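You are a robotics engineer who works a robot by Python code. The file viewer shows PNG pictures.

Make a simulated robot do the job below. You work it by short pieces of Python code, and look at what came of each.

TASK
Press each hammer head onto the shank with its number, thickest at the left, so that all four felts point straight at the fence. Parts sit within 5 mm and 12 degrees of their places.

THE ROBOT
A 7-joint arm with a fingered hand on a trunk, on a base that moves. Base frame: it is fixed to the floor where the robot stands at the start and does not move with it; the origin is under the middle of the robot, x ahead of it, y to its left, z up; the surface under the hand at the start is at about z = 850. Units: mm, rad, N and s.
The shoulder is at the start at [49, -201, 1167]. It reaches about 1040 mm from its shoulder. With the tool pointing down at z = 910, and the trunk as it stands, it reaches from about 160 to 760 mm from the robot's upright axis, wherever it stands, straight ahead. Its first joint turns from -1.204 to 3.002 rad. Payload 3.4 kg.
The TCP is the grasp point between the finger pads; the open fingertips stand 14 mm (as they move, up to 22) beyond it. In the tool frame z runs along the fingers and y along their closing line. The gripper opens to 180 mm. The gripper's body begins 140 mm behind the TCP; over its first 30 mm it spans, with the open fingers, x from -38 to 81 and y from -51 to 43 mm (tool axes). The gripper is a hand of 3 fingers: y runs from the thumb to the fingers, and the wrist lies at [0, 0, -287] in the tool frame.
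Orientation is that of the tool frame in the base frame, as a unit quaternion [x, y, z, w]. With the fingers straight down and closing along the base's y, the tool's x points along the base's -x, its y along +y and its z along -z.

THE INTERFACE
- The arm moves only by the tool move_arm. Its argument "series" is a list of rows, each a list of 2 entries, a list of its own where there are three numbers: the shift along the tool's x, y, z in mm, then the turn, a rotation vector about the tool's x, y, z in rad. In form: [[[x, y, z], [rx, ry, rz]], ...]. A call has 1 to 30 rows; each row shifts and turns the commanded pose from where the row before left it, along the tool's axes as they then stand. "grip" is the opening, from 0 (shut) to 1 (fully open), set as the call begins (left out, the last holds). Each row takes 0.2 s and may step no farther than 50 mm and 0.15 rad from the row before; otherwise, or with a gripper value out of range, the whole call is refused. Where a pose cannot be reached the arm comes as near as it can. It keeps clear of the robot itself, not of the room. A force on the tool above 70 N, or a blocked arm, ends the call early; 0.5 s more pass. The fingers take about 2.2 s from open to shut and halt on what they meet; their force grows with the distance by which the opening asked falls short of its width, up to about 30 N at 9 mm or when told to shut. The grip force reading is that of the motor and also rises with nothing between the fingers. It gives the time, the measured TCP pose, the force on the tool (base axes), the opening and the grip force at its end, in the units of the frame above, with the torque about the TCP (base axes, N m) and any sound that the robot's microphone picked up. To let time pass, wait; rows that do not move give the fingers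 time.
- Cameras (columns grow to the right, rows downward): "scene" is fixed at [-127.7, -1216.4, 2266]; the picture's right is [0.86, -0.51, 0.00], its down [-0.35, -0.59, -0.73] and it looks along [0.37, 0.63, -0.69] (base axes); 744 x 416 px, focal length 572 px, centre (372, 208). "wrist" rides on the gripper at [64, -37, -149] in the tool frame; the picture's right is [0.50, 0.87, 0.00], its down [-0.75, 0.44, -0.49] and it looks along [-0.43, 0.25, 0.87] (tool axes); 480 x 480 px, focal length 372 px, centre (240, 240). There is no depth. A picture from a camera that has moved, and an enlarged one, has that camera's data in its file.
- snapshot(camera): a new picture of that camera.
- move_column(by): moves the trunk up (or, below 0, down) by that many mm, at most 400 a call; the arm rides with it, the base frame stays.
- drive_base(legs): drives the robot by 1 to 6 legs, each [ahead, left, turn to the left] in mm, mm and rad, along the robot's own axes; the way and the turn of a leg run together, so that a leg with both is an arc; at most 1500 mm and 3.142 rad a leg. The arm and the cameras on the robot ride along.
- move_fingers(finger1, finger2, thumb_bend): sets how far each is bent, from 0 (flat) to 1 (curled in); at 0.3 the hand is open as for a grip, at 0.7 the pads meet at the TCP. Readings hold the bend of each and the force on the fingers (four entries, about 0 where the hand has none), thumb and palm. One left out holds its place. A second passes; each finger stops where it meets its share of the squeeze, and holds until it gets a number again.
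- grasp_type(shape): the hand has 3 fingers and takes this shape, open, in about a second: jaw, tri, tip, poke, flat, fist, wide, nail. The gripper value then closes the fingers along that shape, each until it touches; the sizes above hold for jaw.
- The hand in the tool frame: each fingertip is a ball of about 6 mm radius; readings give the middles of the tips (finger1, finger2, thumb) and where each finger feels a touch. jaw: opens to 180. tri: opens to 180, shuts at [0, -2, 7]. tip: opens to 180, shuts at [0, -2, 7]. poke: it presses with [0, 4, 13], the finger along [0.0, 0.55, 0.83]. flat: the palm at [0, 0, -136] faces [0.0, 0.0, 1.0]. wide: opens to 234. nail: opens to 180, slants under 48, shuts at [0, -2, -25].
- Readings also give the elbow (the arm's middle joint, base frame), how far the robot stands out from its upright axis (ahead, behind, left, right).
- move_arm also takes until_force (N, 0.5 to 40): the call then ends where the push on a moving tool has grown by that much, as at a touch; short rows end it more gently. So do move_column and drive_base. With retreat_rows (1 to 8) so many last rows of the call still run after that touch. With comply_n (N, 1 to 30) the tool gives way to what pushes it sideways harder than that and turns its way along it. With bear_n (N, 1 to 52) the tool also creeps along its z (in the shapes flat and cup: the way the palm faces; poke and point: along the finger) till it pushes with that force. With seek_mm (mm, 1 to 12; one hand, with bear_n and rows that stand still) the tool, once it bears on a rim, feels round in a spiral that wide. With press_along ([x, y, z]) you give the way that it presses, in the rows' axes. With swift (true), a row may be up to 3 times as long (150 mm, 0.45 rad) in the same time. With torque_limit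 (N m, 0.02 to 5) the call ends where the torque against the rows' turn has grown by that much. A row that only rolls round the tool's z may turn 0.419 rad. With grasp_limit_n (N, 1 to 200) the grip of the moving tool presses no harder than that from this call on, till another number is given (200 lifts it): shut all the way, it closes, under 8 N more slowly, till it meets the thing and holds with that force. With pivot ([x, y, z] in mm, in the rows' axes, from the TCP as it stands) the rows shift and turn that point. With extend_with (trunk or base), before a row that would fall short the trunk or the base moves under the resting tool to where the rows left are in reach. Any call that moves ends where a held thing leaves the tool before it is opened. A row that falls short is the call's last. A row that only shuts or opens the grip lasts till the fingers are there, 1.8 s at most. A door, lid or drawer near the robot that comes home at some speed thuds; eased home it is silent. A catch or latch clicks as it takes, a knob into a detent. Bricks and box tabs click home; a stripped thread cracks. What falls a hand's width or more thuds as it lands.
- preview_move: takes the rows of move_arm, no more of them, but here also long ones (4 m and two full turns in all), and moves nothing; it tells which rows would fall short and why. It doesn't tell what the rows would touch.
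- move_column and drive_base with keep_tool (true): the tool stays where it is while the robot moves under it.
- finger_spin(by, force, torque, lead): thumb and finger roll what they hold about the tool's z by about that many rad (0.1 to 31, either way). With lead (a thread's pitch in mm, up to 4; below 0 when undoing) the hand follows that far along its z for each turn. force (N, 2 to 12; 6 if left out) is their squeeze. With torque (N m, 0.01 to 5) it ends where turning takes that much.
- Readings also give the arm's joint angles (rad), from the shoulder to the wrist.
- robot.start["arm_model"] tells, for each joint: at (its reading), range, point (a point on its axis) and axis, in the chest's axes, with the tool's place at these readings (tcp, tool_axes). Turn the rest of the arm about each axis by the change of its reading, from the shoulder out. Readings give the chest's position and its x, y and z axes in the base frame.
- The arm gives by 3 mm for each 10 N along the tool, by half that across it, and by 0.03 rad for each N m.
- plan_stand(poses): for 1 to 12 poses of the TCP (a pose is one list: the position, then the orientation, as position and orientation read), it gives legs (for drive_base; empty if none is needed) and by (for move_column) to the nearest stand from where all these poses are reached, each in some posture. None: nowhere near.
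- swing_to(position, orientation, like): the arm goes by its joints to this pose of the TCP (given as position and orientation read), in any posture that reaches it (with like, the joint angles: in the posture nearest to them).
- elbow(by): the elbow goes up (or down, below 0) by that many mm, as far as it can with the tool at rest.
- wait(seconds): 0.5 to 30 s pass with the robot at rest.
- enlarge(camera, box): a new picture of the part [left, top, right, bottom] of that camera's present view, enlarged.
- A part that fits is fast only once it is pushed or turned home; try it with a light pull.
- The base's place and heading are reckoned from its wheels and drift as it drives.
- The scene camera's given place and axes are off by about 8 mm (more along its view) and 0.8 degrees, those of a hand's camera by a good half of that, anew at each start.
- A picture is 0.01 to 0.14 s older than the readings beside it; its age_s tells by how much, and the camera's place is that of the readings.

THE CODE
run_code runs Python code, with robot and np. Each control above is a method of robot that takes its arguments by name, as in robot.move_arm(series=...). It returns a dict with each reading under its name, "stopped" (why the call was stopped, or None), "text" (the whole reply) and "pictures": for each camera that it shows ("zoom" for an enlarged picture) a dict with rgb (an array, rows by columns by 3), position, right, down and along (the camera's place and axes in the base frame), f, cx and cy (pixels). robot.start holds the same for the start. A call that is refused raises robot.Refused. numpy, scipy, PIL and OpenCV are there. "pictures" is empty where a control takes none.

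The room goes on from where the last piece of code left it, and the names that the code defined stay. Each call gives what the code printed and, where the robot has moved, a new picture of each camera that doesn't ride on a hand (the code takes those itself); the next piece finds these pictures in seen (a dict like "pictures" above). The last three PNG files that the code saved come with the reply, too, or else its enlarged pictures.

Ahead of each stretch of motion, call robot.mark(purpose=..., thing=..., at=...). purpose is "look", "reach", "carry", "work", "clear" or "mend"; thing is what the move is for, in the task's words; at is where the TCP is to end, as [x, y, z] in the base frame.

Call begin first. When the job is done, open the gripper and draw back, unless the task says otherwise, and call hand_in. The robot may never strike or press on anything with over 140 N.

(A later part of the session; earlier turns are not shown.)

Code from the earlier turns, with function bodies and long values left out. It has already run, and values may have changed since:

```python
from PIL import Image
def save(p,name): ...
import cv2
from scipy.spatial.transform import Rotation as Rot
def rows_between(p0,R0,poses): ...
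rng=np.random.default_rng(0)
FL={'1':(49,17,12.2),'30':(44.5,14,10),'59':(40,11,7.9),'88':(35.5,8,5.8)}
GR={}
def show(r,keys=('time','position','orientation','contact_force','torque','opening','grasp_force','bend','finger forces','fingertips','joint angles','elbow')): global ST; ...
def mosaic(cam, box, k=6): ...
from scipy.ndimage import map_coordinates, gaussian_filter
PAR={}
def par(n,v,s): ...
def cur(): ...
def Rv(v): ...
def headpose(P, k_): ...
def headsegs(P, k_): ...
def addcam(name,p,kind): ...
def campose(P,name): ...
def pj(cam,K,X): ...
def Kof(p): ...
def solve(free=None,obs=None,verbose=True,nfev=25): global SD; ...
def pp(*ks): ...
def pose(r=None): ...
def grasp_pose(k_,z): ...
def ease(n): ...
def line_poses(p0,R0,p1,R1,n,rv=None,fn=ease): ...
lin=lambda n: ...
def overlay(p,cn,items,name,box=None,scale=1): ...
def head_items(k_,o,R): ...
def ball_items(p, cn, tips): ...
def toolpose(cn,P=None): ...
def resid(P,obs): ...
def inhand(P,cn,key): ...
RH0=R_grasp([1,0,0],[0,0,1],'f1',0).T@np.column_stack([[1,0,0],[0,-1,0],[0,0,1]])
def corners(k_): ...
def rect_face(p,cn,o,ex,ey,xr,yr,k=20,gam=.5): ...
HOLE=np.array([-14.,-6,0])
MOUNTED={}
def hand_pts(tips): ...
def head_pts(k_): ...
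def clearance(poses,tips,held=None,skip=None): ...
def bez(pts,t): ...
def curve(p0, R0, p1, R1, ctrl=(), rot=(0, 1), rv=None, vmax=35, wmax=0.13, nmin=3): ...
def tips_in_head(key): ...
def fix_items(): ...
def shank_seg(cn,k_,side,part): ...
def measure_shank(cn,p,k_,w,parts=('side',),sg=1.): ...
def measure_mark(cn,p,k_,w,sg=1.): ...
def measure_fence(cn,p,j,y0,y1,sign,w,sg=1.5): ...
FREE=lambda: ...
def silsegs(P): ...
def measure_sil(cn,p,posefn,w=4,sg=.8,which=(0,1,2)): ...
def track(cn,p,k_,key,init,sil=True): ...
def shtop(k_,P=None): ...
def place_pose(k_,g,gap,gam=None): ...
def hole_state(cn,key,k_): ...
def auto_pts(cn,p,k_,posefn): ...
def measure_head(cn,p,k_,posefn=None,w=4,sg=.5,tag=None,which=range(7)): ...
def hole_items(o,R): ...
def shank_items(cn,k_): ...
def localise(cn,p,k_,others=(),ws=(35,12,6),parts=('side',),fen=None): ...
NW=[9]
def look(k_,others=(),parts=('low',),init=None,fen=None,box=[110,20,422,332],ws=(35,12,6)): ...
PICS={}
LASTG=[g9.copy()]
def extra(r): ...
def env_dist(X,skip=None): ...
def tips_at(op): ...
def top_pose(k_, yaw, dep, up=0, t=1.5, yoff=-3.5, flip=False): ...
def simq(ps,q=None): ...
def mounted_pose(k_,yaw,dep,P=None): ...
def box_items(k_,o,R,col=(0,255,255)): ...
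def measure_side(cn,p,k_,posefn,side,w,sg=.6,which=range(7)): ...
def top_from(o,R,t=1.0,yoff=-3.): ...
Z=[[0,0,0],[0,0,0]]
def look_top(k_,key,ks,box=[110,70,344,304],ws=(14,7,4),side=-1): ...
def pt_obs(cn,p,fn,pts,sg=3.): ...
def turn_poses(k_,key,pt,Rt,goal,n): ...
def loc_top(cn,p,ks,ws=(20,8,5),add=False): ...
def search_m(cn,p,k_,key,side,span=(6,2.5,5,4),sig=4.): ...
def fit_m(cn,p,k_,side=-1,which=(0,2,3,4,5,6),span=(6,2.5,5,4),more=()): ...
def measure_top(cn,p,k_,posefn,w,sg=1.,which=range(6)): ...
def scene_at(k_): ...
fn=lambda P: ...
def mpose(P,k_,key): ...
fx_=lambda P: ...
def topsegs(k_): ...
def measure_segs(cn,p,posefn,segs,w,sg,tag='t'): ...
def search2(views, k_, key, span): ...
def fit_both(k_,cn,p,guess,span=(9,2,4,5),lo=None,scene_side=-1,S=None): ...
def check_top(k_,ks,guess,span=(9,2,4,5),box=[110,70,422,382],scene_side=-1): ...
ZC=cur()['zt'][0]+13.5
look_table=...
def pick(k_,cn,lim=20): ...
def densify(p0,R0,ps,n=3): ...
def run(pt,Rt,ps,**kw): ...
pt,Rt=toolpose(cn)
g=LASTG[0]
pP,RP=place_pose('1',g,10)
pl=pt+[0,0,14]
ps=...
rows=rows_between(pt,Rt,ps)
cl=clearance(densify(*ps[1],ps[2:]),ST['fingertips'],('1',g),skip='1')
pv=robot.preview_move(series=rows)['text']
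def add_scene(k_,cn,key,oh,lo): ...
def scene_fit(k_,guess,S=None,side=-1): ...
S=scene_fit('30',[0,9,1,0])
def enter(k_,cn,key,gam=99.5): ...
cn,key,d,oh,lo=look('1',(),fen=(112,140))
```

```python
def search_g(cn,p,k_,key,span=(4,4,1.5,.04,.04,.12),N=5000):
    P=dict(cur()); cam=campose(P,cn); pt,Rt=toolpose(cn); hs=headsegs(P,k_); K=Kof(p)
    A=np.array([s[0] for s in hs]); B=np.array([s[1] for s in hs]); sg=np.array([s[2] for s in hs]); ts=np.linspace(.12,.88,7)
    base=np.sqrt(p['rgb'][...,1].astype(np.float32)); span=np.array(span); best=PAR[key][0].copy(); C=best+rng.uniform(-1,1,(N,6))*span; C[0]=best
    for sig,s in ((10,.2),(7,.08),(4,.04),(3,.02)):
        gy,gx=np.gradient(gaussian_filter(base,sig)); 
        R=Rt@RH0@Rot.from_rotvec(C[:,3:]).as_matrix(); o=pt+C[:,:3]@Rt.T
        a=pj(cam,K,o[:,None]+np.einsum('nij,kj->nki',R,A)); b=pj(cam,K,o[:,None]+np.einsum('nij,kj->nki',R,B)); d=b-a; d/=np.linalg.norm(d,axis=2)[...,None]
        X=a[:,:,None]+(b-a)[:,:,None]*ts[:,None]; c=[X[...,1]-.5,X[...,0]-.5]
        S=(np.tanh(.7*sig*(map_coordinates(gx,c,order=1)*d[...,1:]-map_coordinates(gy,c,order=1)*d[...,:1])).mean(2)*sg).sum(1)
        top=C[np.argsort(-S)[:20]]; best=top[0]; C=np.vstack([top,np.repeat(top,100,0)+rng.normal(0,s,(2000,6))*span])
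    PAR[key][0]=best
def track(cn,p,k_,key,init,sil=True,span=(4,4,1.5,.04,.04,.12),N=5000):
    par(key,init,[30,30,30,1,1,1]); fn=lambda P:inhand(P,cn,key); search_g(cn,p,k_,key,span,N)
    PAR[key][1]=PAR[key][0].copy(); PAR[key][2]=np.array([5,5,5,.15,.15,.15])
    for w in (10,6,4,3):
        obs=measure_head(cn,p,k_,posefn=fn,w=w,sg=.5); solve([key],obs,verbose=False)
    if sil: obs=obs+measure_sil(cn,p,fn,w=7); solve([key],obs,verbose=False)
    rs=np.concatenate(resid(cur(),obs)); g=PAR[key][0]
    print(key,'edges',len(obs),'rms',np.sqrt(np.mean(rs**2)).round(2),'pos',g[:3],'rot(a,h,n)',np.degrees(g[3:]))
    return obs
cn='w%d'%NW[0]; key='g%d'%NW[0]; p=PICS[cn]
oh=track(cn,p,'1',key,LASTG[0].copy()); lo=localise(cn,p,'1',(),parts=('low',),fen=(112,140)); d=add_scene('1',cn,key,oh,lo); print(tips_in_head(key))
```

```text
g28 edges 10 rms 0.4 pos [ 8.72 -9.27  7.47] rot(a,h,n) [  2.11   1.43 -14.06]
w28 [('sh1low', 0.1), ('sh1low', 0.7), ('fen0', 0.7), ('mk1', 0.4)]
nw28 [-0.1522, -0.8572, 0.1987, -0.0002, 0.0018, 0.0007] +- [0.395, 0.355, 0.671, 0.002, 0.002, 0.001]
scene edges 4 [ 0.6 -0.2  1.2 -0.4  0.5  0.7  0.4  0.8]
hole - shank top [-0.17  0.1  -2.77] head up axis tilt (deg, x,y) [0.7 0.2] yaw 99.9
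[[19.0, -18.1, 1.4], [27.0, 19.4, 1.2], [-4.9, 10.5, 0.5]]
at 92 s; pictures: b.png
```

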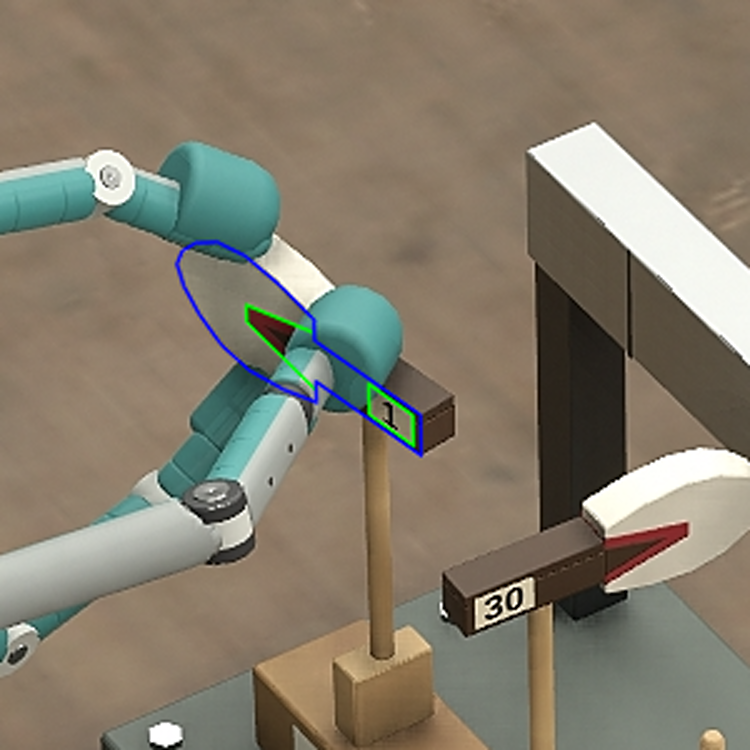

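```python
def press_side(k_,cn,key,total,lean,lim=26,uf=21,side=0.8):
    pt,Rt=toolpose(cn); o,R=inhand(cur(),cn,key); c=o+R@HOLE; a=R[:,0]*[1,1,0]; a/=np.linalg.norm(a); ax=np.cross(a,[0,0,1.])  # turning about ax lifts the felt
    n=int(np.ceil(total/1.6)); ps=[]
    for t in lin(n):
        Q=Rv(ax*np.radians(lean)*min(1,t*1.4)); ps.append((c+Q@(pt-c)-[0,0,total*t]+a*side*min(1,3*t),Q@Rt))
    ps+=[ps[-1]]*2
    robot.mark(purpose='work',thing='hammer head '+k_,at=[float(x) for x in pt-[0,0,6.5]])
    r=robot.move_arm(series=rows_between(pt,Rt,ps),until_force=uf,grip=0,grasp_limit_n=lim); show(r); extra(r); return r
r=press_side('1',cn,key,18,3.0)
cn,key,d,oh,lo=look('1',(),fen=(112,140)); d=add_scene('1',cn,key,oh,lo); print(tips_in_head(key))
```

```text
stopped: None
  time 95.4
  position [538.6, 161.1, 995.2]
  orientation [-0.177, 0.691, 0.008, 0.701]
  contact_force [-1.4, -0.2, 17.8]
  torque [-0.42, -0.22, -0.04]
  opening 32.8
  grasp_force 26.1
  bend [0.62, 0.64, 0.64]
  finger forces [30.0, 21.4, 0.1, 0.0, 33.8, 0.1]
  fingertips [[23.0, 11.1, 6.8], [-16.2, 11.2, 5.6], [-0.9, -15.6, 5.2]]
  joint angles [1.03, 0.74, -2.103, 1.847, -0.979, -1.299, 0.426]
  elbow [235.9, -217.0, 1181.3]
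['mean force: [-1.74, -0.3, 17.73]', 'heard: snap']
g29 edges 10 rms 0.59 pos [  8.5  -10.14   6.92] rot(a,h,n) [  1.41   2.41 -16.29]
w29 [('sh1low', 0.1), ('sh1low', 0.3), ('fen0', 0.0), ('mk1', 0.3)]
nw29 [-0.0546, -0.66, 0.1115, 0.0001, 0.0011, 0.0006] +- [0.378, 0.363, 0.675, 0.002, 0.002, 0.002]
hole - shank top [-0.79 -0.22 -9.78] head up axis tilt (deg, x,y) [0.  0.1] yaw 99.0
scene edges 3 [ 0.5 -0.3  0.2  1.2  0.7  0.3]
hole - shank top [-0.08  0.13 -9.57] head up axis tilt (deg, x,y) [0.1 0.1] yaw 99.0
[[17.2, -19.1, 1.3], [26.5, 19.0, 2.2], [-3.2, 10.4, 1.4]]
at 95 s; pictures: scene, a.png, b.png
```

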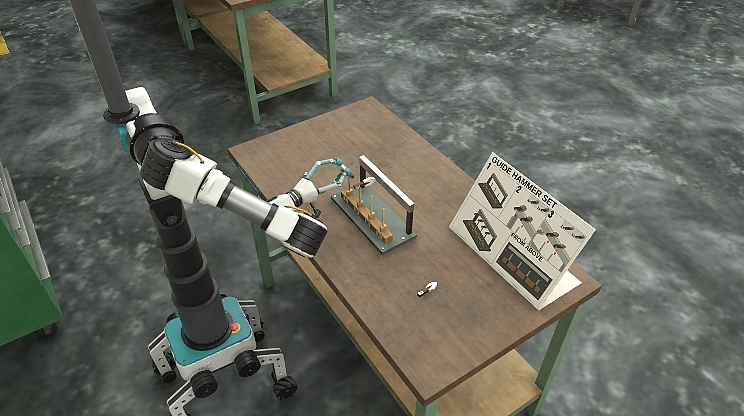

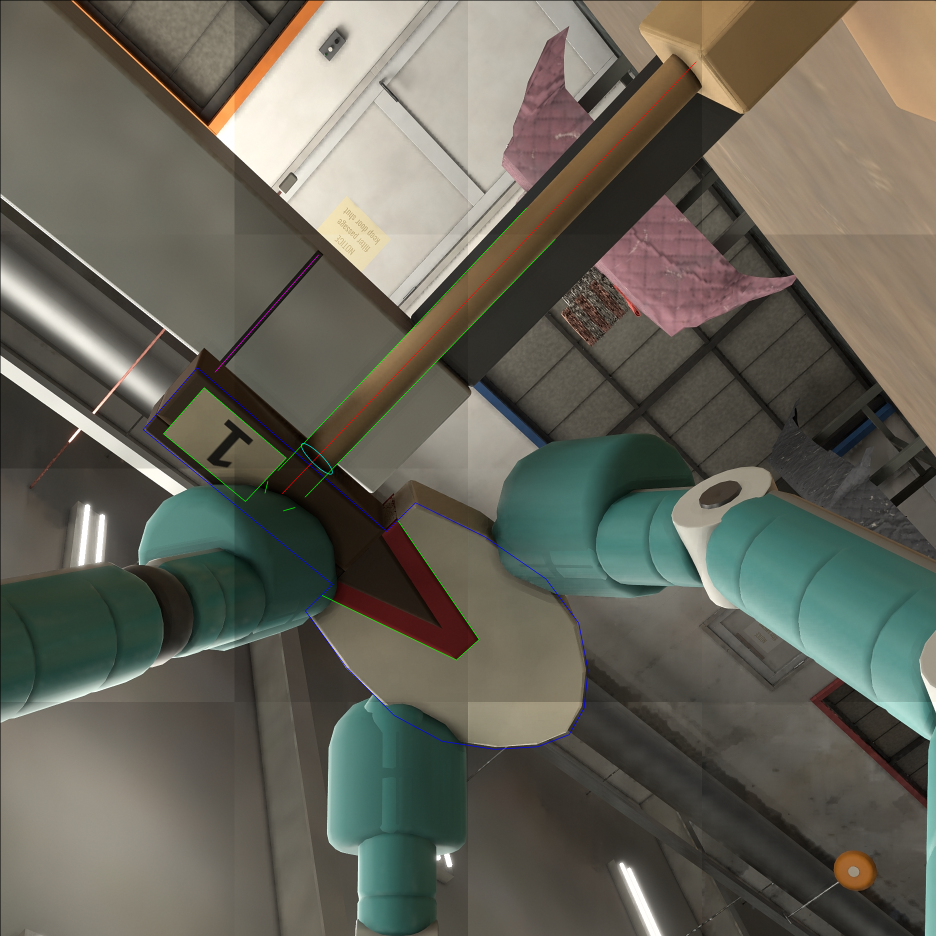

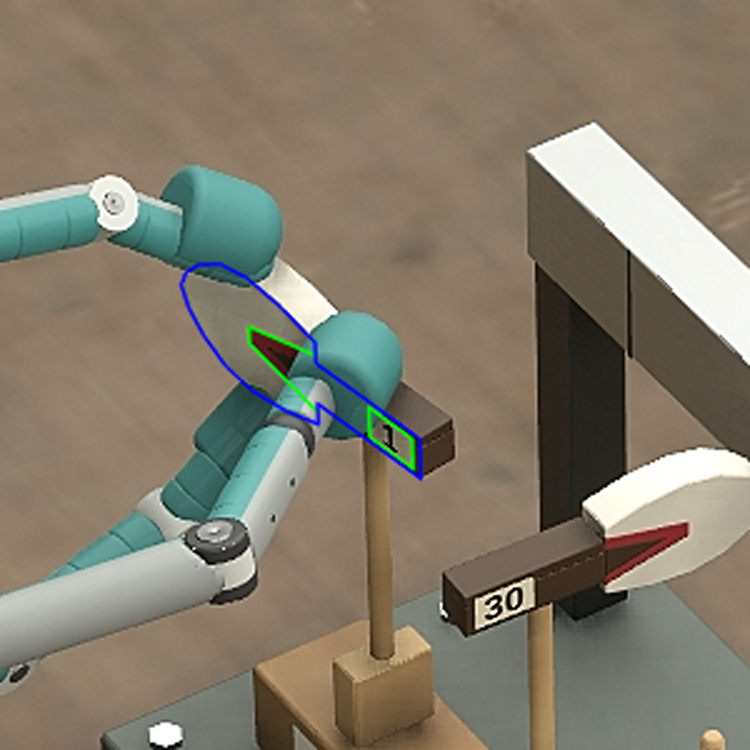

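```python
def cage_pose(k_,yaw,dep=9.3,t=-1.5,yoff=-4.75,up=0):
    P=dict(cur()); P['_']=np.array([yaw,dep,0,0.]); p,R=top_from(*mpose(P,k_,'_'),t=t,yoff=yoff); return p+[0,0,up],R
def leave_side(k_,cn,key,rise,lean,op,yaw,go=True):
    pt,Rt=toolpose(cn); o,R=inhand(cur(),cn,key); c=o+R@HOLE; a=R[:,0]*[1,1,0]; a/=np.linalg.norm(a); ax=np.cross(a,[0,0,1.])
    F=np.array(ST.get('mean force',ST['contact_force']),float); F=np.array([F[0],F[1],0])*.4
    un=[]
    for t in (.35,.7,1):
        Q=Rv(-ax*np.radians(lean)*t); un.append((c+Q@(pt-c)+[0,0,rise*t]+F*t,Q@Rt))
    Q=Rv(-ax*np.radians(lean)); p1,R1=c+Q@(pt-c)+[0,0,2.],Q@Rt     # where the hand really is after unloading
    MOUNTED[k_]=(yaw,9.3); pT,RT=cage_pose(k_,yaw,up=36); zt=R1[:,2]; pb=p1-zt*26
    ps1=[(p1,R1),(p1,R1),(p1-zt*4,R1),(p1-zt*14,R1),(pb,R1)]
    ps2=curve(pb,R1,pT,RT,ctrl=[pb+[-28,-4,15],pT+[-48,10,38]],rot=(.05,1))
    print(len(ps1+ps2),clearance(ps1[3:],tips_at(op)),clearance(densify(pb,R1,ps2),tips_at(op)),simq(ps1+ps2))
    pv=robot.preview_move(series=rows_between(pt,Rt,ps1+ps2+[cage_pose(k_,yaw),cage_pose(k_,yaw/2),cage_pose(k_,-4)]))['text']; print(pv)
    if not go or not pv.startswith('every'): return
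    robot.mark(purpose='clear',thing='hammer head '+k_,at=[float(x) for x in pb])
    r=robot.move_arm(series=rows_between(pt,Rt,un)); show(r,('position','contact_force','finger forces'))
    robot.mark(purpose='reach',thing='hammer head '+k_,at=[float(x) for x in cage_pose(k_,yaw)[0]])
    r=robot.move_arm(series=rows_between(p1,R1,ps1+ps2),grip=op/180); show(r); extra(r); return r
r=leave_side('1',cn,key,11,2.4,60,99.0)
if r: cn,p=check_top('1',('59',),[99,9.3,0,0],span=(4,1.5,3,3),box=[84,20,396,332],scene_side=1)
```

```text
22 {'head1': 7, 'shank1': 10, 'rail': 31, 'head30': 31} {'head1': 18, 'shank1': 21, 'fence': 31, 'head30': 32} (array([ 2.26, -0.47, -3.47,  1.67,  0.81,  0.8 , -0.7 ]), np.float64(-0.91))
every row is in reach
fingertips at the last pose, as now bent (base frame): [[530.0, 154.0, 977.0], [569.0, 153.0, 977.0], [553.0, 126.0, 978.0]]
stopped: None
  position [540.7, 159.8, 994.3]
  contact_force [1.8, 2.1, 0.5]
  finger forces [24.8, 20.4, 0.1, 0.0, 25.2, 0.0]
stopped: None
  time 103.4
  position [550.4, 133.8, 1027.4]
  orientation [0.781, -0.624, -0.014, 0.001]
  contact_force [-0.2, 0.0, -0.4]
  torque [0.01, 0.0, 0.0]
  opening 59.8
  grasp_force 0.1
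  bend [0.56, 0.57, 0.57]
  finger forces [0.0, 0.0, 0.0, 0.1, 0.0, 0.0]
  fingertips [[31.8, 19.0, 7.1], [-30.5, 18.2, 6.9], [-0.2, -37.2, 6.7]]
  joint angles [1.897, 0.459, -2.091, 1.724, 1.845, -1.169, -2.234]
  elbow [325.8, -122.9, 1453.6]
[]
w30 [('mk1', 0.3), ('scr', 0.4)]
nw30 [0.0108, -0.3889, -0.2848, 0.0, 0.0011, 0.0002] +- [0.536, 0.511, 0.687, 0.002, 0.002, 0.002]
score 10.7 edges 17 rms 0.47 m1 [98.6642, 9.3835, 0.1333, 1.0018] +- [0.109, 0.217, 0.363, 0.228]
tips in head [[-47.4, 31.6, 22.8], [14.9, 33.0, 22.7], [-14.8, 30.5, -33.0]] tool [ 549.34  135.39 1026.85] hand yaw 99.3
at 103 s; pictures: scene, a.png, b.png
```

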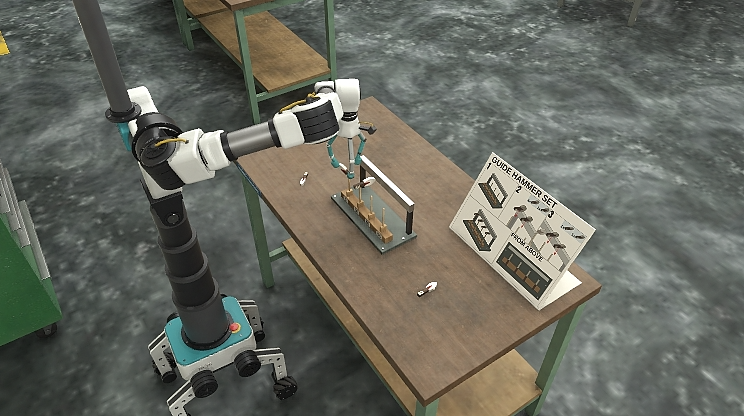

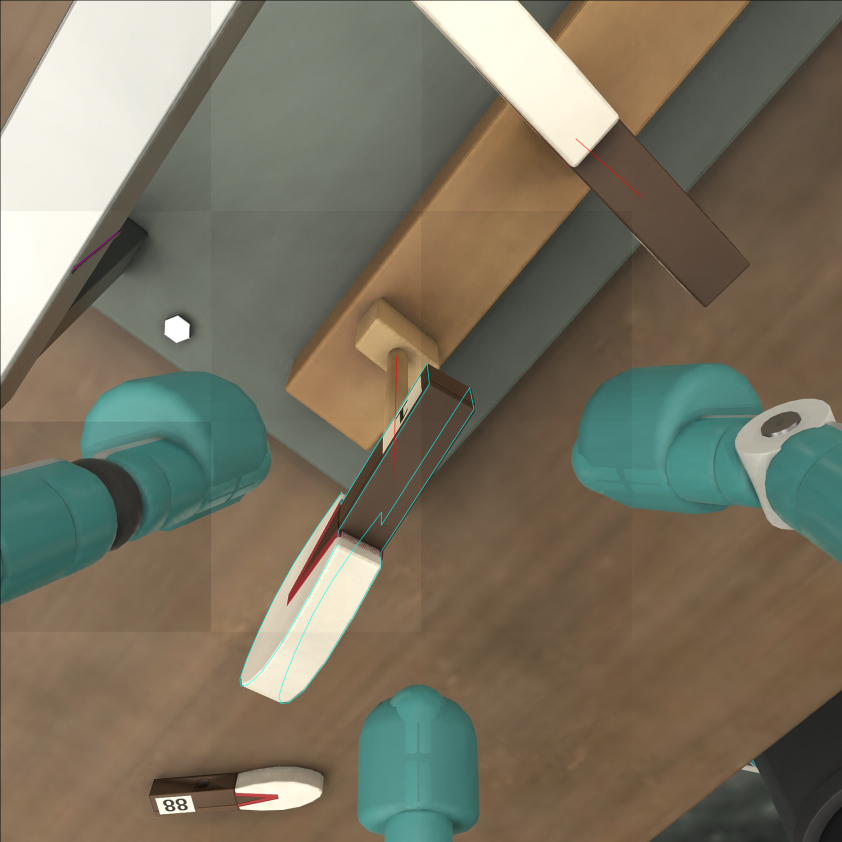

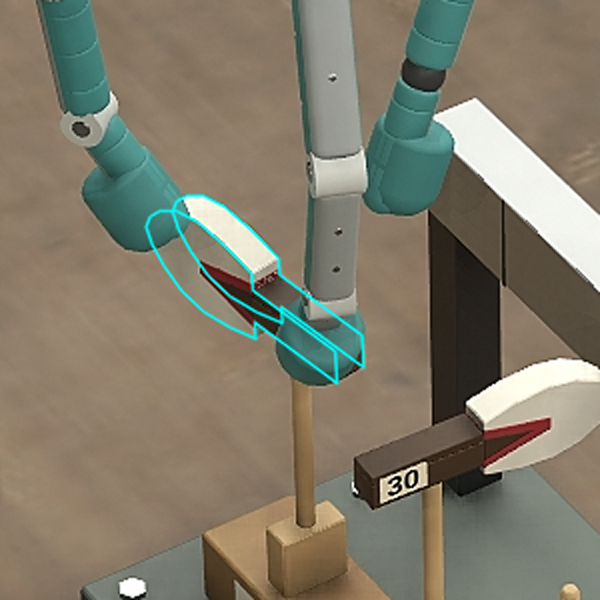

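```python
def top_yaw(cn,p,k_,guess):
    key='y'+k_; par(key,guess,[10,.4,1,1]); fn=lambda P:mpose(P,k_,key); L,W,B=FL[k_]
    o,R=fn(cur()); v=campose(cur(),cn)[0]-o; far=-np.sign(v@R[:,2])
    segs=[((-35,5.8,far*4.9),(-3,5.8,far*4.9)),((.24*L,.91*W-.2,far*4.9),(.49*L,W-.2,far*4.9)),((.49*L,W-.2,far*4.9),(.69*L,.9*W-.2,far*4.9))]
    for w in (40,12,5):
        ob=measure_segs(cn,p,fn,segs,w,1.); solve([key],ob,verbose=False)
    print(len(ob),np.concatenate(resid(cur(),ob)).round(1),end=' '); pp(key)
top_yaw(cn,p,'30',[-1,9.3,0,0])
def turn_cage(k_,cn,end=-2.5,go=True):
    pt,Rt=toolpose(cn); y0=PAR['m'+k_][0][0]; pa,Ra=cage_pose(k_,y0,t=-1.)
    ps=[(pt+(pa-pt)*np.array([a,a,b]),Ra) for a,b in ((.6,.12),(1,.42),(1,.75),(1,.94))]
    for t in ease(16):
        y=y0+(end-y0)*t; ps.append(cage_pose(k_,y,t=-1-1.3*t,yoff=-4.75+4.0*min(1,t*6+.15)))
    rows=rows_between(pt,Rt,ps); print(max(np.linalg.norm(x[1]) for x in rows),clearance(ps,tips_at(26),skip=k_))
    robot.mark(purpose='work',thing='hammer head '+k_,at=[float(x) for x in ps[-1][0]])
    r=robot.move_arm(series=rows+[Z],grip=26/180); show(r); extra(r); return r
r=turn_cage('1',cn)
cn,p=check_top('1',('59',),[0,9.3,0,0],span=(7,1.5,3,3),box=[32,20,422,410])
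top_yaw(cn,p,'30',[-1,9.3,0,0])
```

```text
2 [-0.6 -2.1  0.3 -0.2] y30 [-2.4202, 8.9424, -0.0069, -3.5087] +- [0.145, 0.39, 1.0, 0.315]
0.1375101972982852 {'head30': 24, 'shank30': 26, 'fence': 28, 'posts': 40}
stopped: None
  time 108.1
  position [553.6, 139.1, 994.8]
  orientation [-0.008, 1.0, 0.0, 0.002]
  contact_force [0.7, 1.7, 0.2]
  torque [0.02, -0.03, 0.03]
  opening 24.7
  grasp_force 0.0
  bend [0.64, 0.64, 0.65]
  finger forces [0.0, 1.7, 0.0, 0.0, 0.1, 0.0]
  fingertips [[17.4, 9.1, 7.5], [-17.6, 9.2, 8.0], [-0.2, -19.5, 7.8]]
  joint angles [1.913, 0.394, -2.211, 1.723, 1.836, -1.044, -0.435]
  elbow [329.5, -101.7, 1456.3]
[]
w31 [('mk1', 0.1), ('scr', 0.1), ('scr', 0.2)]
nw31 [-0.7424, -0.5071, -0.1221, 0.0012, -0.0011, 0.0005] +- [0.411, 0.557, 0.58, 0.002, 0.002, 0.002]
score 11.9 edges 19 rms 0.73 m1 [1.8035, 9.2121, -0.867, 0.7933] +- [0.076, 0.107, 0.283, 0.208]
tips in head [[-30.5, -2.7, 12.2], [4.4, -2.7, 9.7], [-15.2, -3.2, -17.6]] tool [553.43 139.81 993.39] hand yaw -2.6
2 [-0.1 -0.9 -0.1  0.2] y30 [-3.1326, 8.792, 0.0007, -1.4132] +- [0.267, 0.316, 1.0, 0.497]
at 108 s; pictures: scene, a.png, b.png
```

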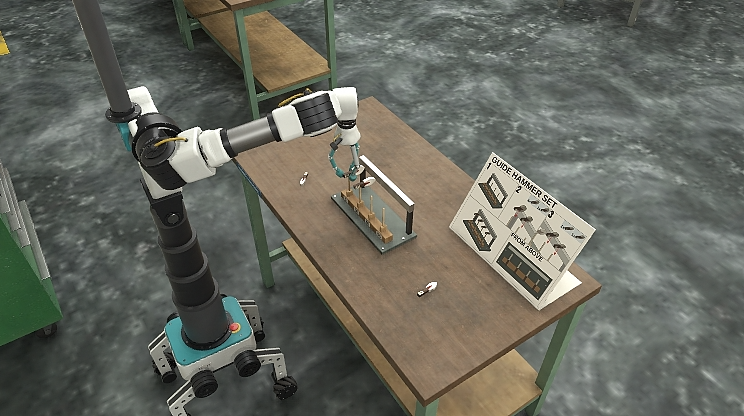

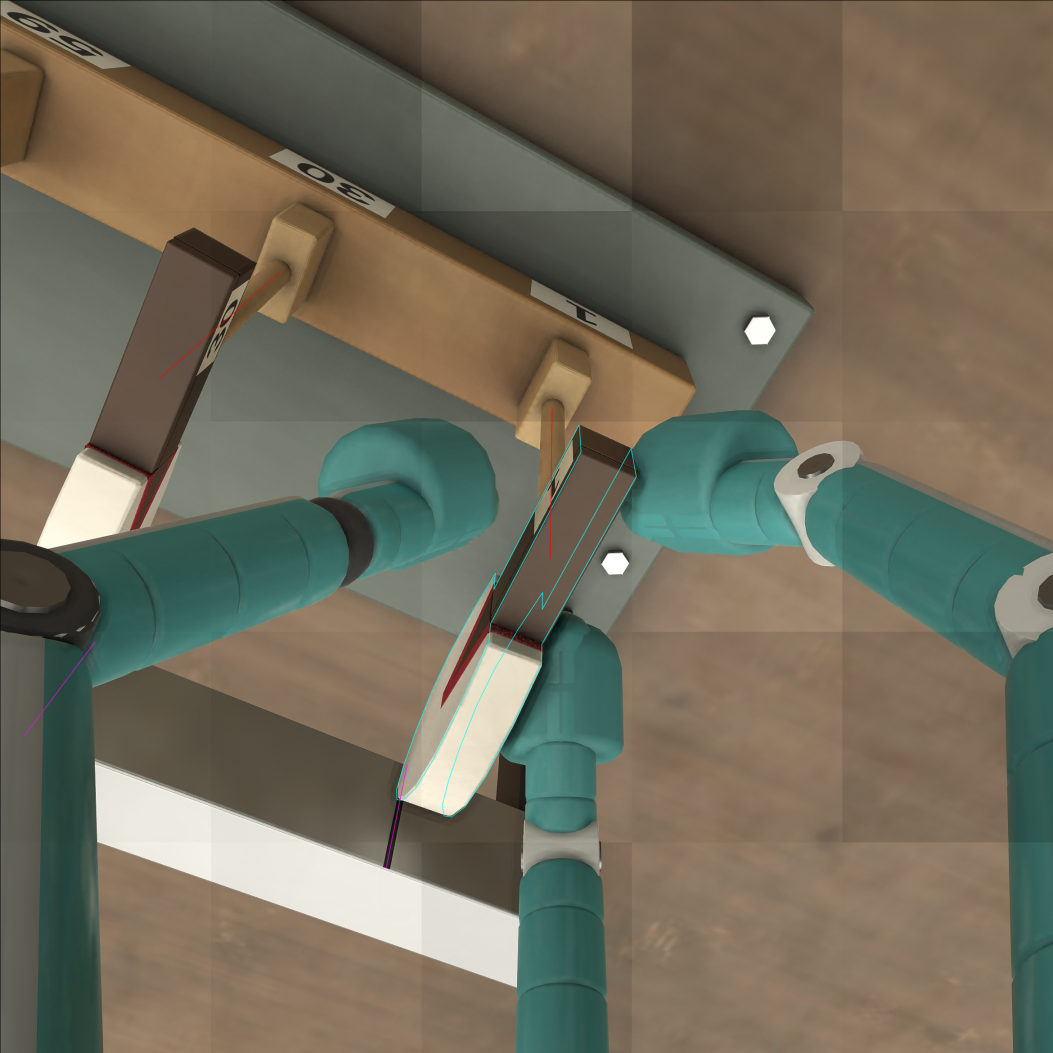

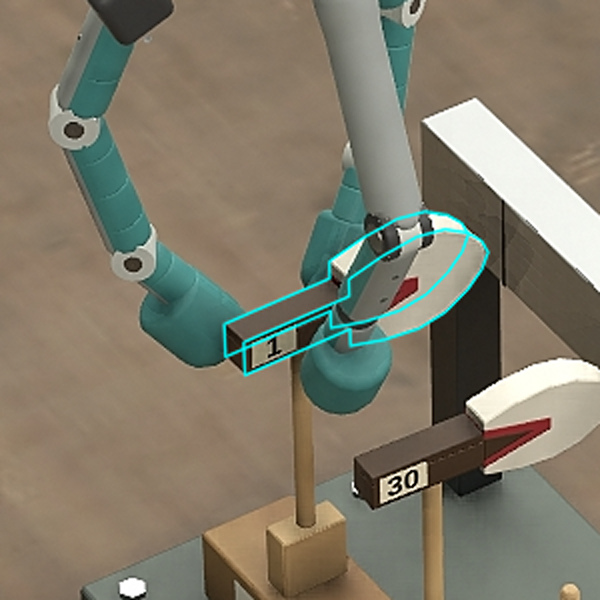

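```python
MOUNTED['1']=(0,9.3)
def go_to_head(k_,cn,op,ctrl,rv=None,rot=(0,1),go=True):
    pt,Rt=toolpose(cn); pg,Rg=grasp_pose(k_,ZC+8); n_=Rt[:,1]
    ps=[(pt+n_*2+[0,0,.5],Rt),(pt+n_*3+[0,0,10],Rt),(pt+n_*2+[0,0,28],Rt)]
    ps+=curve(ps[-1][0],Rt,pg,Rg,ctrl=[pt+c if i==0 else pg+c for i,c in enumerate(np.array(ctrl,float))],vmax=42,rv=rv,rot=rot)
    rows=rows_between(pt,Rt,ps); cl=clearance(densify(*ps[2],ps[3:]),tips_at(op)); pv=robot.preview_move(series=rows[:30])['text']; print(len(rows),cl,pv)
    if not go or min(cl.values())<8 or not pv.startswith('every'): return
    robot.mark(purpose='reach',thing='hammer head '+k_,at=[float(x) for x in pg-[0,0,8]])
    r=run(pt,Rt,ps,grip=op/180); show(r); extra(r); return r
GR['59']=np.array([13.6,2.8,20.2,5.])
r=go_to_head('59',cn,48,[[0,-10,115],[-25,30,235],[0,0,120]])
if r: cn,p=look_table('59')
```

```text
20 {'table': 8, 'head1': 11, 'shank1': 30, 'head30': 30} every row is in reach
fingertips at the last pose, as now bent (base frame): [[582.0, -312.0, 867.0], [602.0, -340.0, 867.0], [567.0, -342.0, 867.0]]
stopped: None
  time 113.4
  position [584.7, -329.5, 874.8]
  orientation [0.476, 0.88, 0.0, 0.0]
  contact_force [-0.3, 0.5, 0.0]
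  torque [0.0, -0.03, -0.03]
  opening 46.2
  grasp_force 0.1
  bend [0.59, 0.59, 0.6]
  finger forces [0.1, 0.0, 0.1, 0.0, 0.0, 0.1]
  fingertips [[26.7, 15.1, 8.4], [-26.8, 15.0, 6.6], [-0.3, -29.8, 8.3]]
  joint angles [1.527, 0.85, -2.105, 0.99, 1.874, -1.08, -0.506]
  elbow [253.9, -248.4, 1322.9]
[]
rms 0.32086823524590785 bad []
nw32 [0.1362, -0.7424, -0.4339, 0.001, -0.0001, 0.0009] +- [0.377, 0.364, 0.354, 0.002, 0.002, 0.002]
h59 [570.2054, -329.0317, 0.1436] +- [0.123, 0.106, 0.002]
V59 [19.4556, 1.633, 5.4334] +- [0.109, 0.051, 0.053]
at 113 s; pictures: scene, a.png
```

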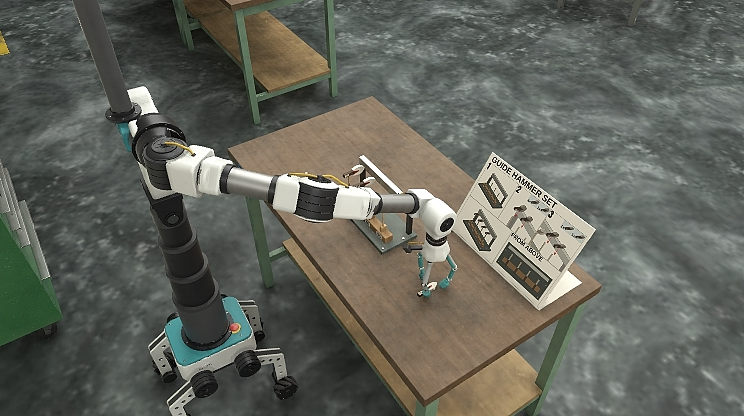

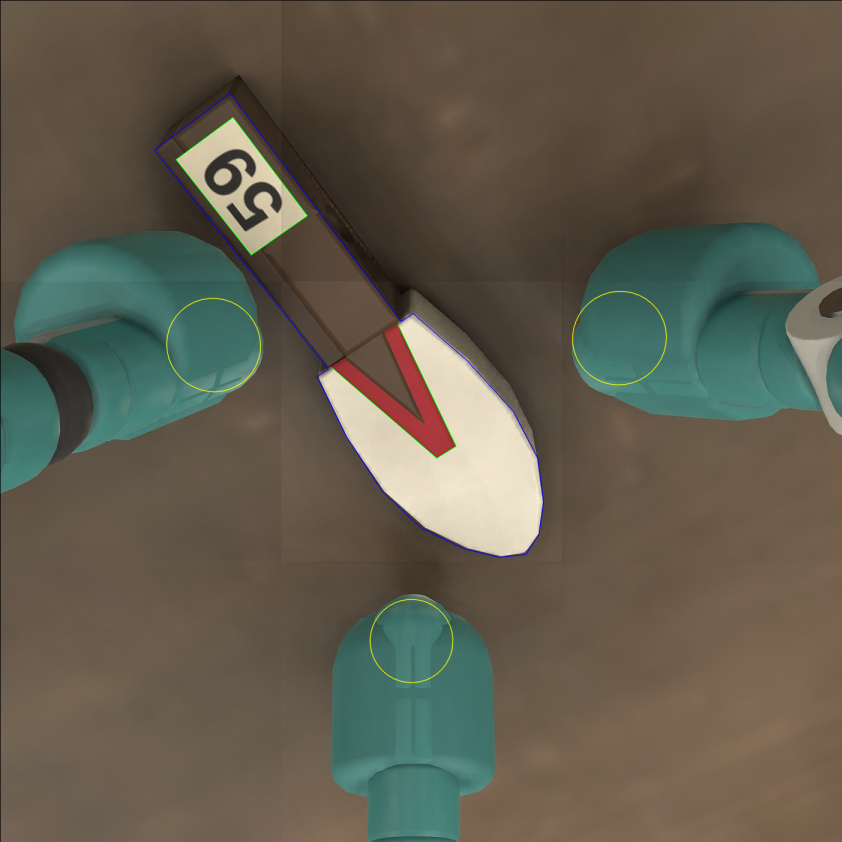

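```python
_track=track
def pick(k_,cn,lim=20):
    pt,Rt=toolpose(cn); pg,Rg=grasp_pose(k_,ZC+0.4); print('move',pg-pt,np.degrees(Rot.from_matrix(Rg@Rt.T).as_rotvec()))
    ps=[(pt+(pg-pt)*np.array([a,a,b]),Rg) for a,b in ((.6,.35),(1,.7),(1,.9),(1,1))]
    r=robot.move_arm(series=rows_between(pt,Rt,ps)); show(r,('position','contact_force','finger forces'))
    r=robot.move_arm(series=[Z]*4,grip=0,grasp_limit_n=lim); show(r); extra(r)
    NW[0]+=1; cn='w%d'%NW[0]; key='g%d'%NW[0]; p=mosaic('wrist',[124,90,358,324]); addcam(cn,p,'wrist'); PICS[cn]=p; save(p,'a.png')
    o,R=headpose(cur(),k_); init=np.r_[Rg.T@(o-pg),Rot.from_matrix(RH0.T@Rg.T@R).as_rotvec()]+[0,0,-1.5,.05,0,0]
    track(cn,p,k_,key,init,span=(8,8,1.5,.06,.04,.25),N=30000); LASTG[0]=PAR[key][0].copy(); print('tips in head',tips_in_head(key))
    overlay(p,cn,head_items(k_,*inhand(cur(),cn,key))+ball_items(p,cn,ST['fingertips']),'a.png',scale=.6); return cn,key
cnT=cn
cn,key=pick('59',cn,lim=16)
o,R=headpose(cur(),'59'); Image.fromarray(rect_face(PICS[cnT],cnT,o-6*R[:,1],R[:,0],R[:,2],(-40,5),(-7,7))).save('b.png')
```

```text
move [-0.25 -1.18 -9.51] [ 0.02  0.19 -0.04]
stopped: None
  position [585.0, -331.4, 864.0]
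  contact_force [-0.4, -0.4, 0.0]
  finger forces [0.2, 0.0, 0.0, 0.0, 0.4, 0.0]
stopped: None
  time 116.2
  position [584.0, -332.3, 864.8]
  orientation [0.476, 0.88, 0.0, 0.0]
  contact_force [0.4, 0.7, 0.3]
  torque [0.03, -0.03, -0.01]
  opening 20.5
  grasp_force 13.4
  bend [0.64, 0.7, 0.67]
  finger forces [14.9, 7.1, 0.0, 0.0, 11.0, 0.0]
  fingertips [[14.9, 12.5, 7.7], [-10.0, -0.5, 3.5], [0.1, -9.6, 5.3]]
  joint angles [1.501, 0.84, -2.093, 0.96, 1.88, -1.072, -0.522]
  elbow [255.2, -247.1, 1317.1]
['mean force: [-0.16, -0.08, 0.81]']
g33 edges 9 rms 1.16 pos [ 8.28 -3.15  6.41] rot(a,h,n) [ 5.72  0.35 -3.75]
tips in head [[11.1, -12.9, 0.1], [10.4, 15.4, 1.5], [-2.2, 10.2, 0.1]]
at 116 s; pictures: scene, a.png, b.png
```

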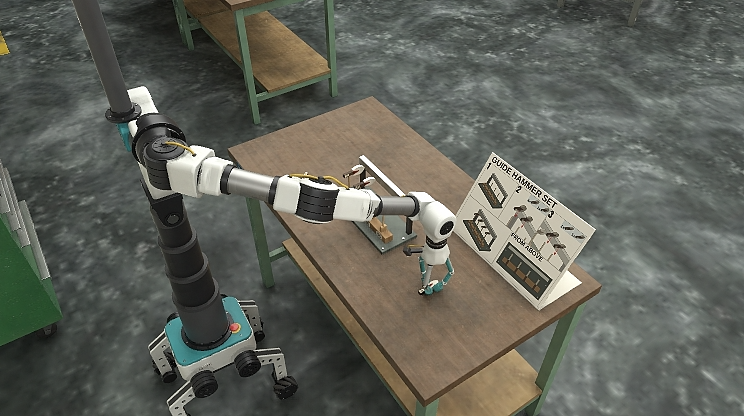

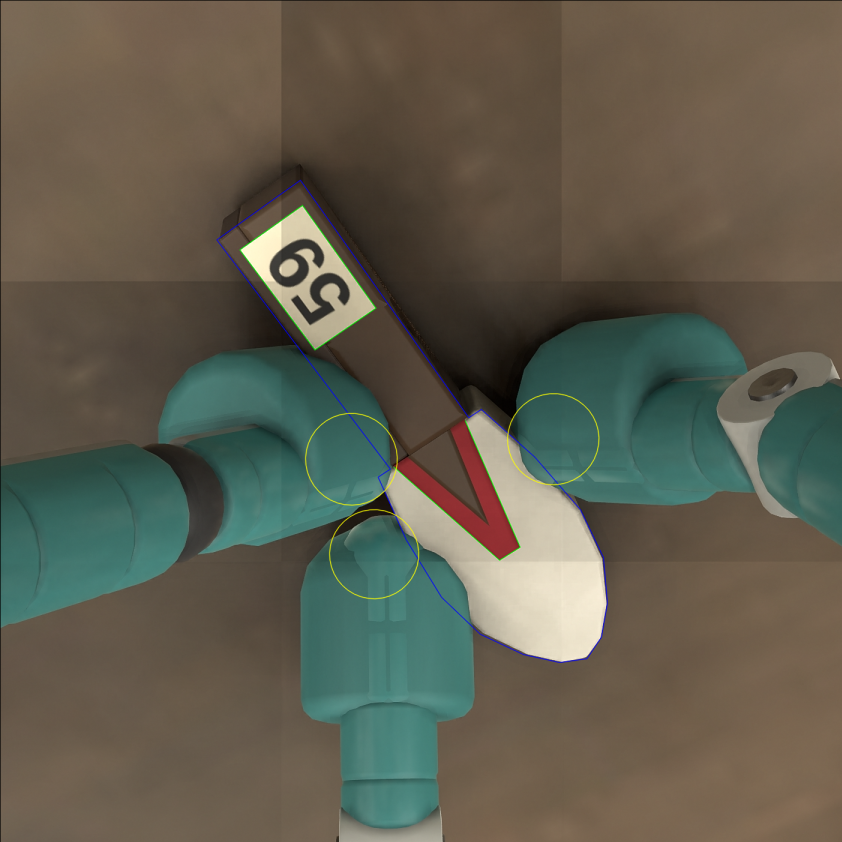

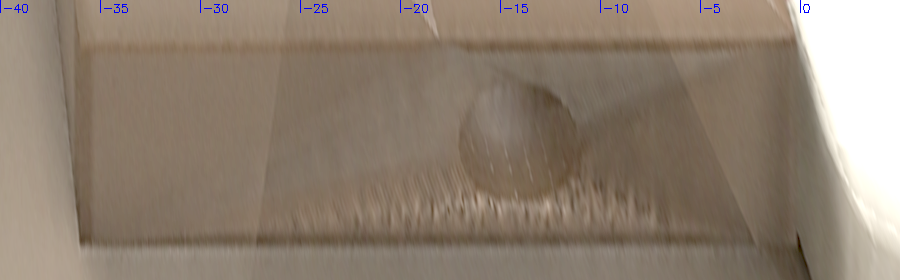

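```python
def carry(k_,cn,ctrl,rv=None,go=True,rot=(.12,.92),gap=10):
    pt,Rt=toolpose(cn); g=LASTG[0]; pP,RP=place_pose(k_,g,gap); pl=pt+[0,0,14]
    ps=[(pt+[0,0,4],Rt),(pl,Rt)]+curve(pl,Rt,pP,RP,ctrl=[pt+[0,0,190]]+ctrl+[pP+[-6,0,70]],rot=rot,vmax=42,rv=rv)
    rows=rows_between(pt,Rt,ps); cl=clearance(densify(*ps[1],ps[2:]),ST['fingertips'],(k_,g),skip=k_); pv=robot.preview_move(series=rows[:30])['text']
    print(pP,len(rows),cl,pv)
    if not go or min(cl.values())<6 or not pv.startswith('every'): return
    robot.mark(purpose='carry',thing='hammer head '+k_,at=[float(x) for x in pP-[0,0,gap+9]])
    r=run(pt,Rt,ps); show(r); extra(r); return r
def look(k_,others=(),parts=('low',),fen=None,box=[110,20,422,332],ws=(35,12,6),span=(4,4,1.5,.04,.04,.12),N=5000):
    NW[0]+=1; cn='w%d'%NW[0]; key='g%d'%NW[0]; p=mosaic('wrist',box); addcam(cn,p,'wrist'); PICS[cn]=p
    Image.fromarray(cv2.resize(p['rgb'],None,fx=.5,fy=.5,interpolation=cv2.INTER_AREA)).save('a.png')
    oh=track(cn,p,k_,key,LASTG[0].copy(),span=span,N=N); LASTG[0]=PAR[key][0].copy()
    lo=localise(cn,p,k_,others,parts=parts,fen=fen,ws=ws); d,R=hole_state(cn,key,k_)
    o,R=inhand(cur(),cn,key); overlay(p,cn,head_items(k_,o,R)+fix_items()+hole_items(o,R)+shank_items(cn,k_),'a.png',scale=.5)
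    return cn,key,d,oh,lo
r=carry('59',cn,[[510,-240,1120],[490,-40,1110]])
if r:
    cn,key,d,oh,lo=look('59',('30',),parts=('side',),ws=(50,14,6),span=(7,7,2,.08,.06,.25),N=30000); d=add_scene('59',cn,key,oh,lo); print(tips_in_head(key))
```

```text
[ 551.51   17.   1014.37] 24 {'head30': 14, 'shank30': 18, 'table': 18, 'shank88': 45} every row is in reach
fingertips at the last pose, as now bent (base frame): [[557.0, 23.0, 995.0], [556.0, 21.0, 1023.0], [561.0, 9.0, 1019.0]]
stopped: None
  time 121.9
  position [552.1, 14.5, 1015.6]
  orientation [-0.254, 0.7, -0.072, 0.663]
  contact_force [-0.6, -0.6, 0.5]
  torque [0.0, 0.02, -0.03]
  opening 15.3
  grasp_force 16.0
  bend [0.67, 0.71, 0.78]
  finger forces [15.5, 0.0, 0.0, 0.1, 0.1, 0.1]
  fingertips [[17.9, -2.8, 6.7], [-1.5, 7.0, 3.0], [-0.1, -0.2, 2.1]]
  joint angles [1.168, 1.114, -2.133, 1.944, -1.054, -1.018, 0.353]
  elbow [155.6, -312.4, 1257.7]
[]
g34 edges 2 rms 0.19 pos [18.02 -2.35  8.96] rot(a,h,n) [-3.8   7.49 -3.02]
w34 [('sh59side', 0.5), ('sh59side', 0.7), ('sh59cham', 0.0), ('fen0', 0.0), ('mk59', 0.3)]
nw34 [-0.6448, -0.8591, 0.1958, -0.0008, 0.0006, -0.0004] +- [0.329, 0.29, 0.647, 0.002, 0.001, 0.001]
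hole - shank top [-0.26 -4.43  2.62] head up axis tilt (deg, x,y) [10.2  1.3] yaw 92.9
scene edges 1 [ 0.6 -0.5]
hole - shank top [ 2.85 -2.2   2.5 ] head up axis tilt (deg, x,y) [13.7  2.9] yaw 97.0
[[-2.2, -0.5, 5.1], [14.8, 11.9, 11.5], [7.7, 13.7, 12.3]]
at 122 s; pictures: scene, a.png, b.png
```

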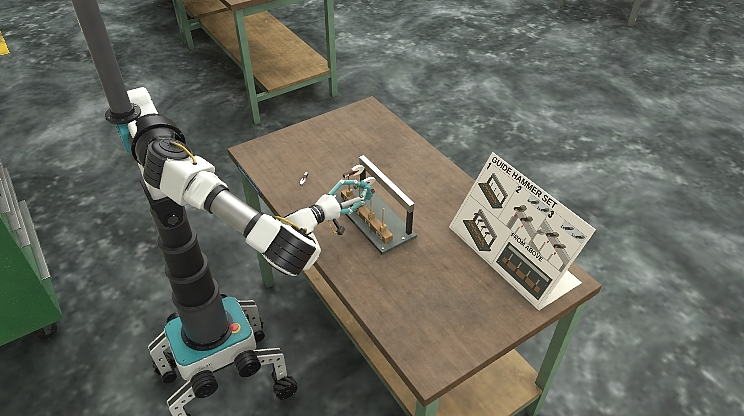

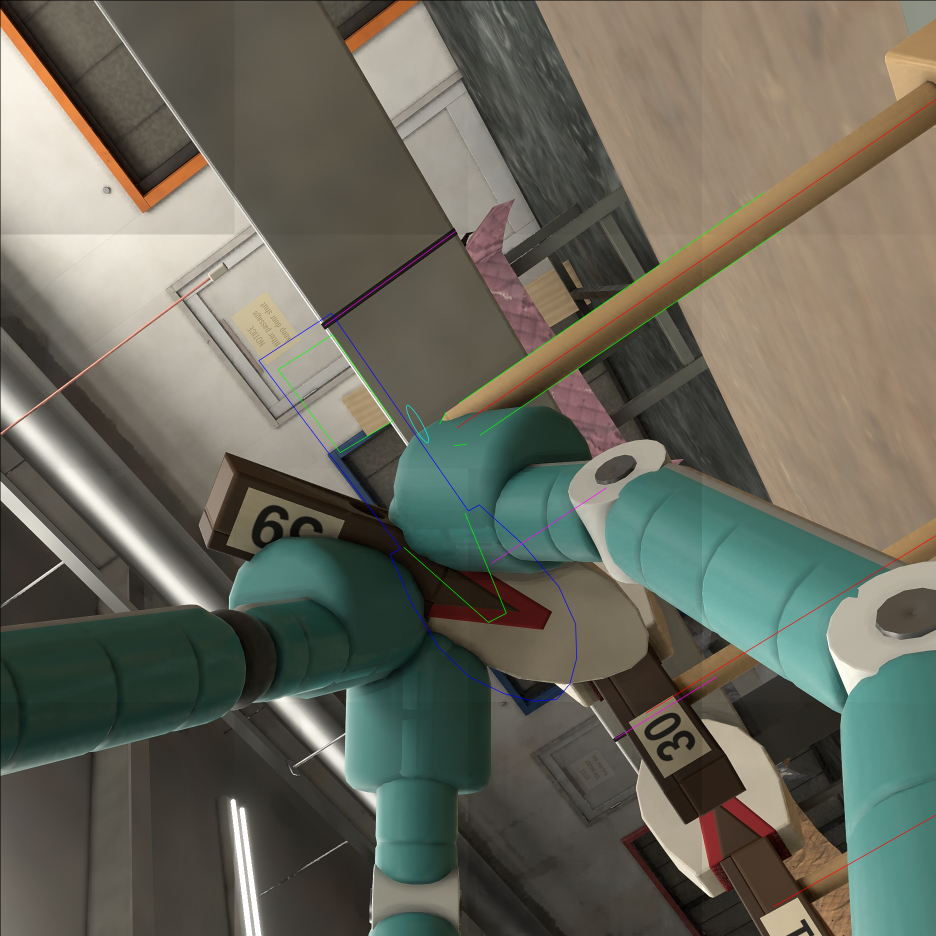

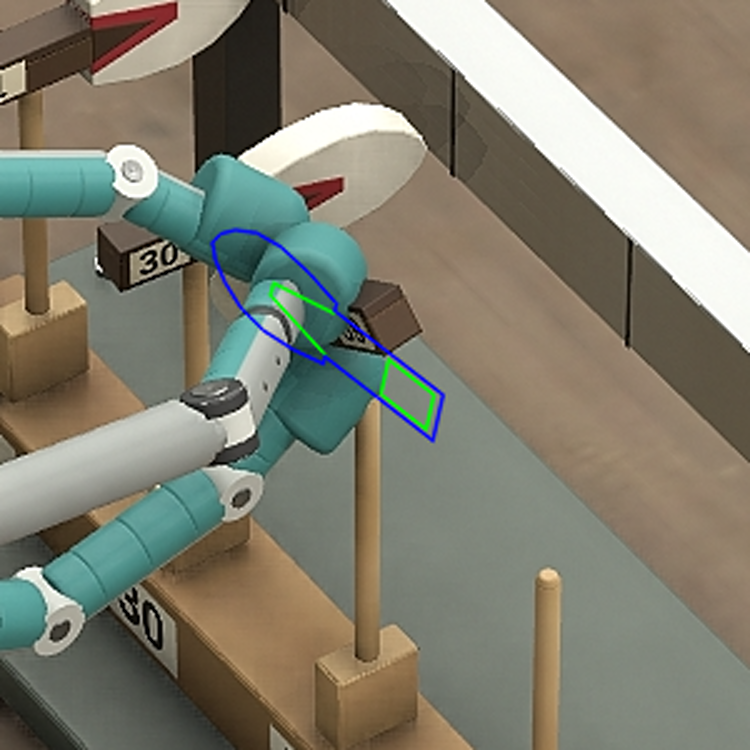

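```python
p=PICS[cn]; c=corners('59'); par(key,[8,-3,6,0,0,-.6],[30,30,30,1,1,1]); fn=lambda P:inhand(P,cn,key)
solve([key],pt_obs(cn,p,fn,[(c[k],np.array(v)*2) for k,v in dict(tb=(246,488),tt=(233,528),fb=(345,522),vb=(551,612),vt=(545,629)).items()]),verbose=False)
for w in (8,5,3):
    oh=measure_head(cn,p,'59',posefn=fn,w=w,which=(1,2,3,4,5,6))+measure_sil(cn,p,fn,w=7,which=(1,2)); solve([key],oh,verbose=False)
print([(o[0],r.round(1).tolist()) for o,r in zip(oh,resid(cur(),oh))]); g=PAR[key][0]; print(g[:3],np.degrees(g[3:])); LASTG[0]=g.copy()
par('n'+cn,[0]*6,[.8,.8,.8,.0025,.0025,.0025]); lo=localise(cn,p,'59',('30',),parts=('side',),ws=(30,14,6))
hole_state(cn,key,'59'); print(tips_in_head(key)); print(ST['text'].split('touch')[1].split('\n')[0])
o,R=fn(cur()); overlay(p,cn,head_items('59',o,R)+hole_items(o,R)+ball_items(p,cn,ST['fingertips']),'a.png',box=[350,750,1400,1500])
S=scene_at('59'); overlay(S,'S',head_items('59',o,R),'b.png',scale=2.5)
```

```text
[('e59_2', [0.4, 0.0]), ('e59_3', [0.2, 0.1]), ('e59_4', [1.1, 0.0]), ('e59_5', [-0.1, -0.3]), ('e59_6', [0.1, 0.2]), ('sil1', [0.7, -1.4]), ('sil2', [-0.0, -0.5])]
[10.37  2.11  5.83] [ 13.36   9.19 -35.19]
w34 [('sh59side', 0.5), ('sh59side', 0.6), ('sh59cham', 0.1), ('fen0', 0.0), ('mk59', 0.3)]
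nw34 [-0.6448, -0.8612, 0.1994, -0.0008, 0.0006, -0.0004] +- [0.329, 0.29, 0.647, 0.002, 0.001, 0.001]
hole - shank top [-3.2   1.19 15.84] head up axis tilt (deg, x,y) [-11.5  28.5] yaw 89.4
[[-4.0, -8.1, -0.4], [3.3, 12.7, 1.5], [-3.8, 10.6, 1.1]]
: [[15.1, -3.1, 6.0], -, -]
at 122 s; pictures: a.png, b.png
```

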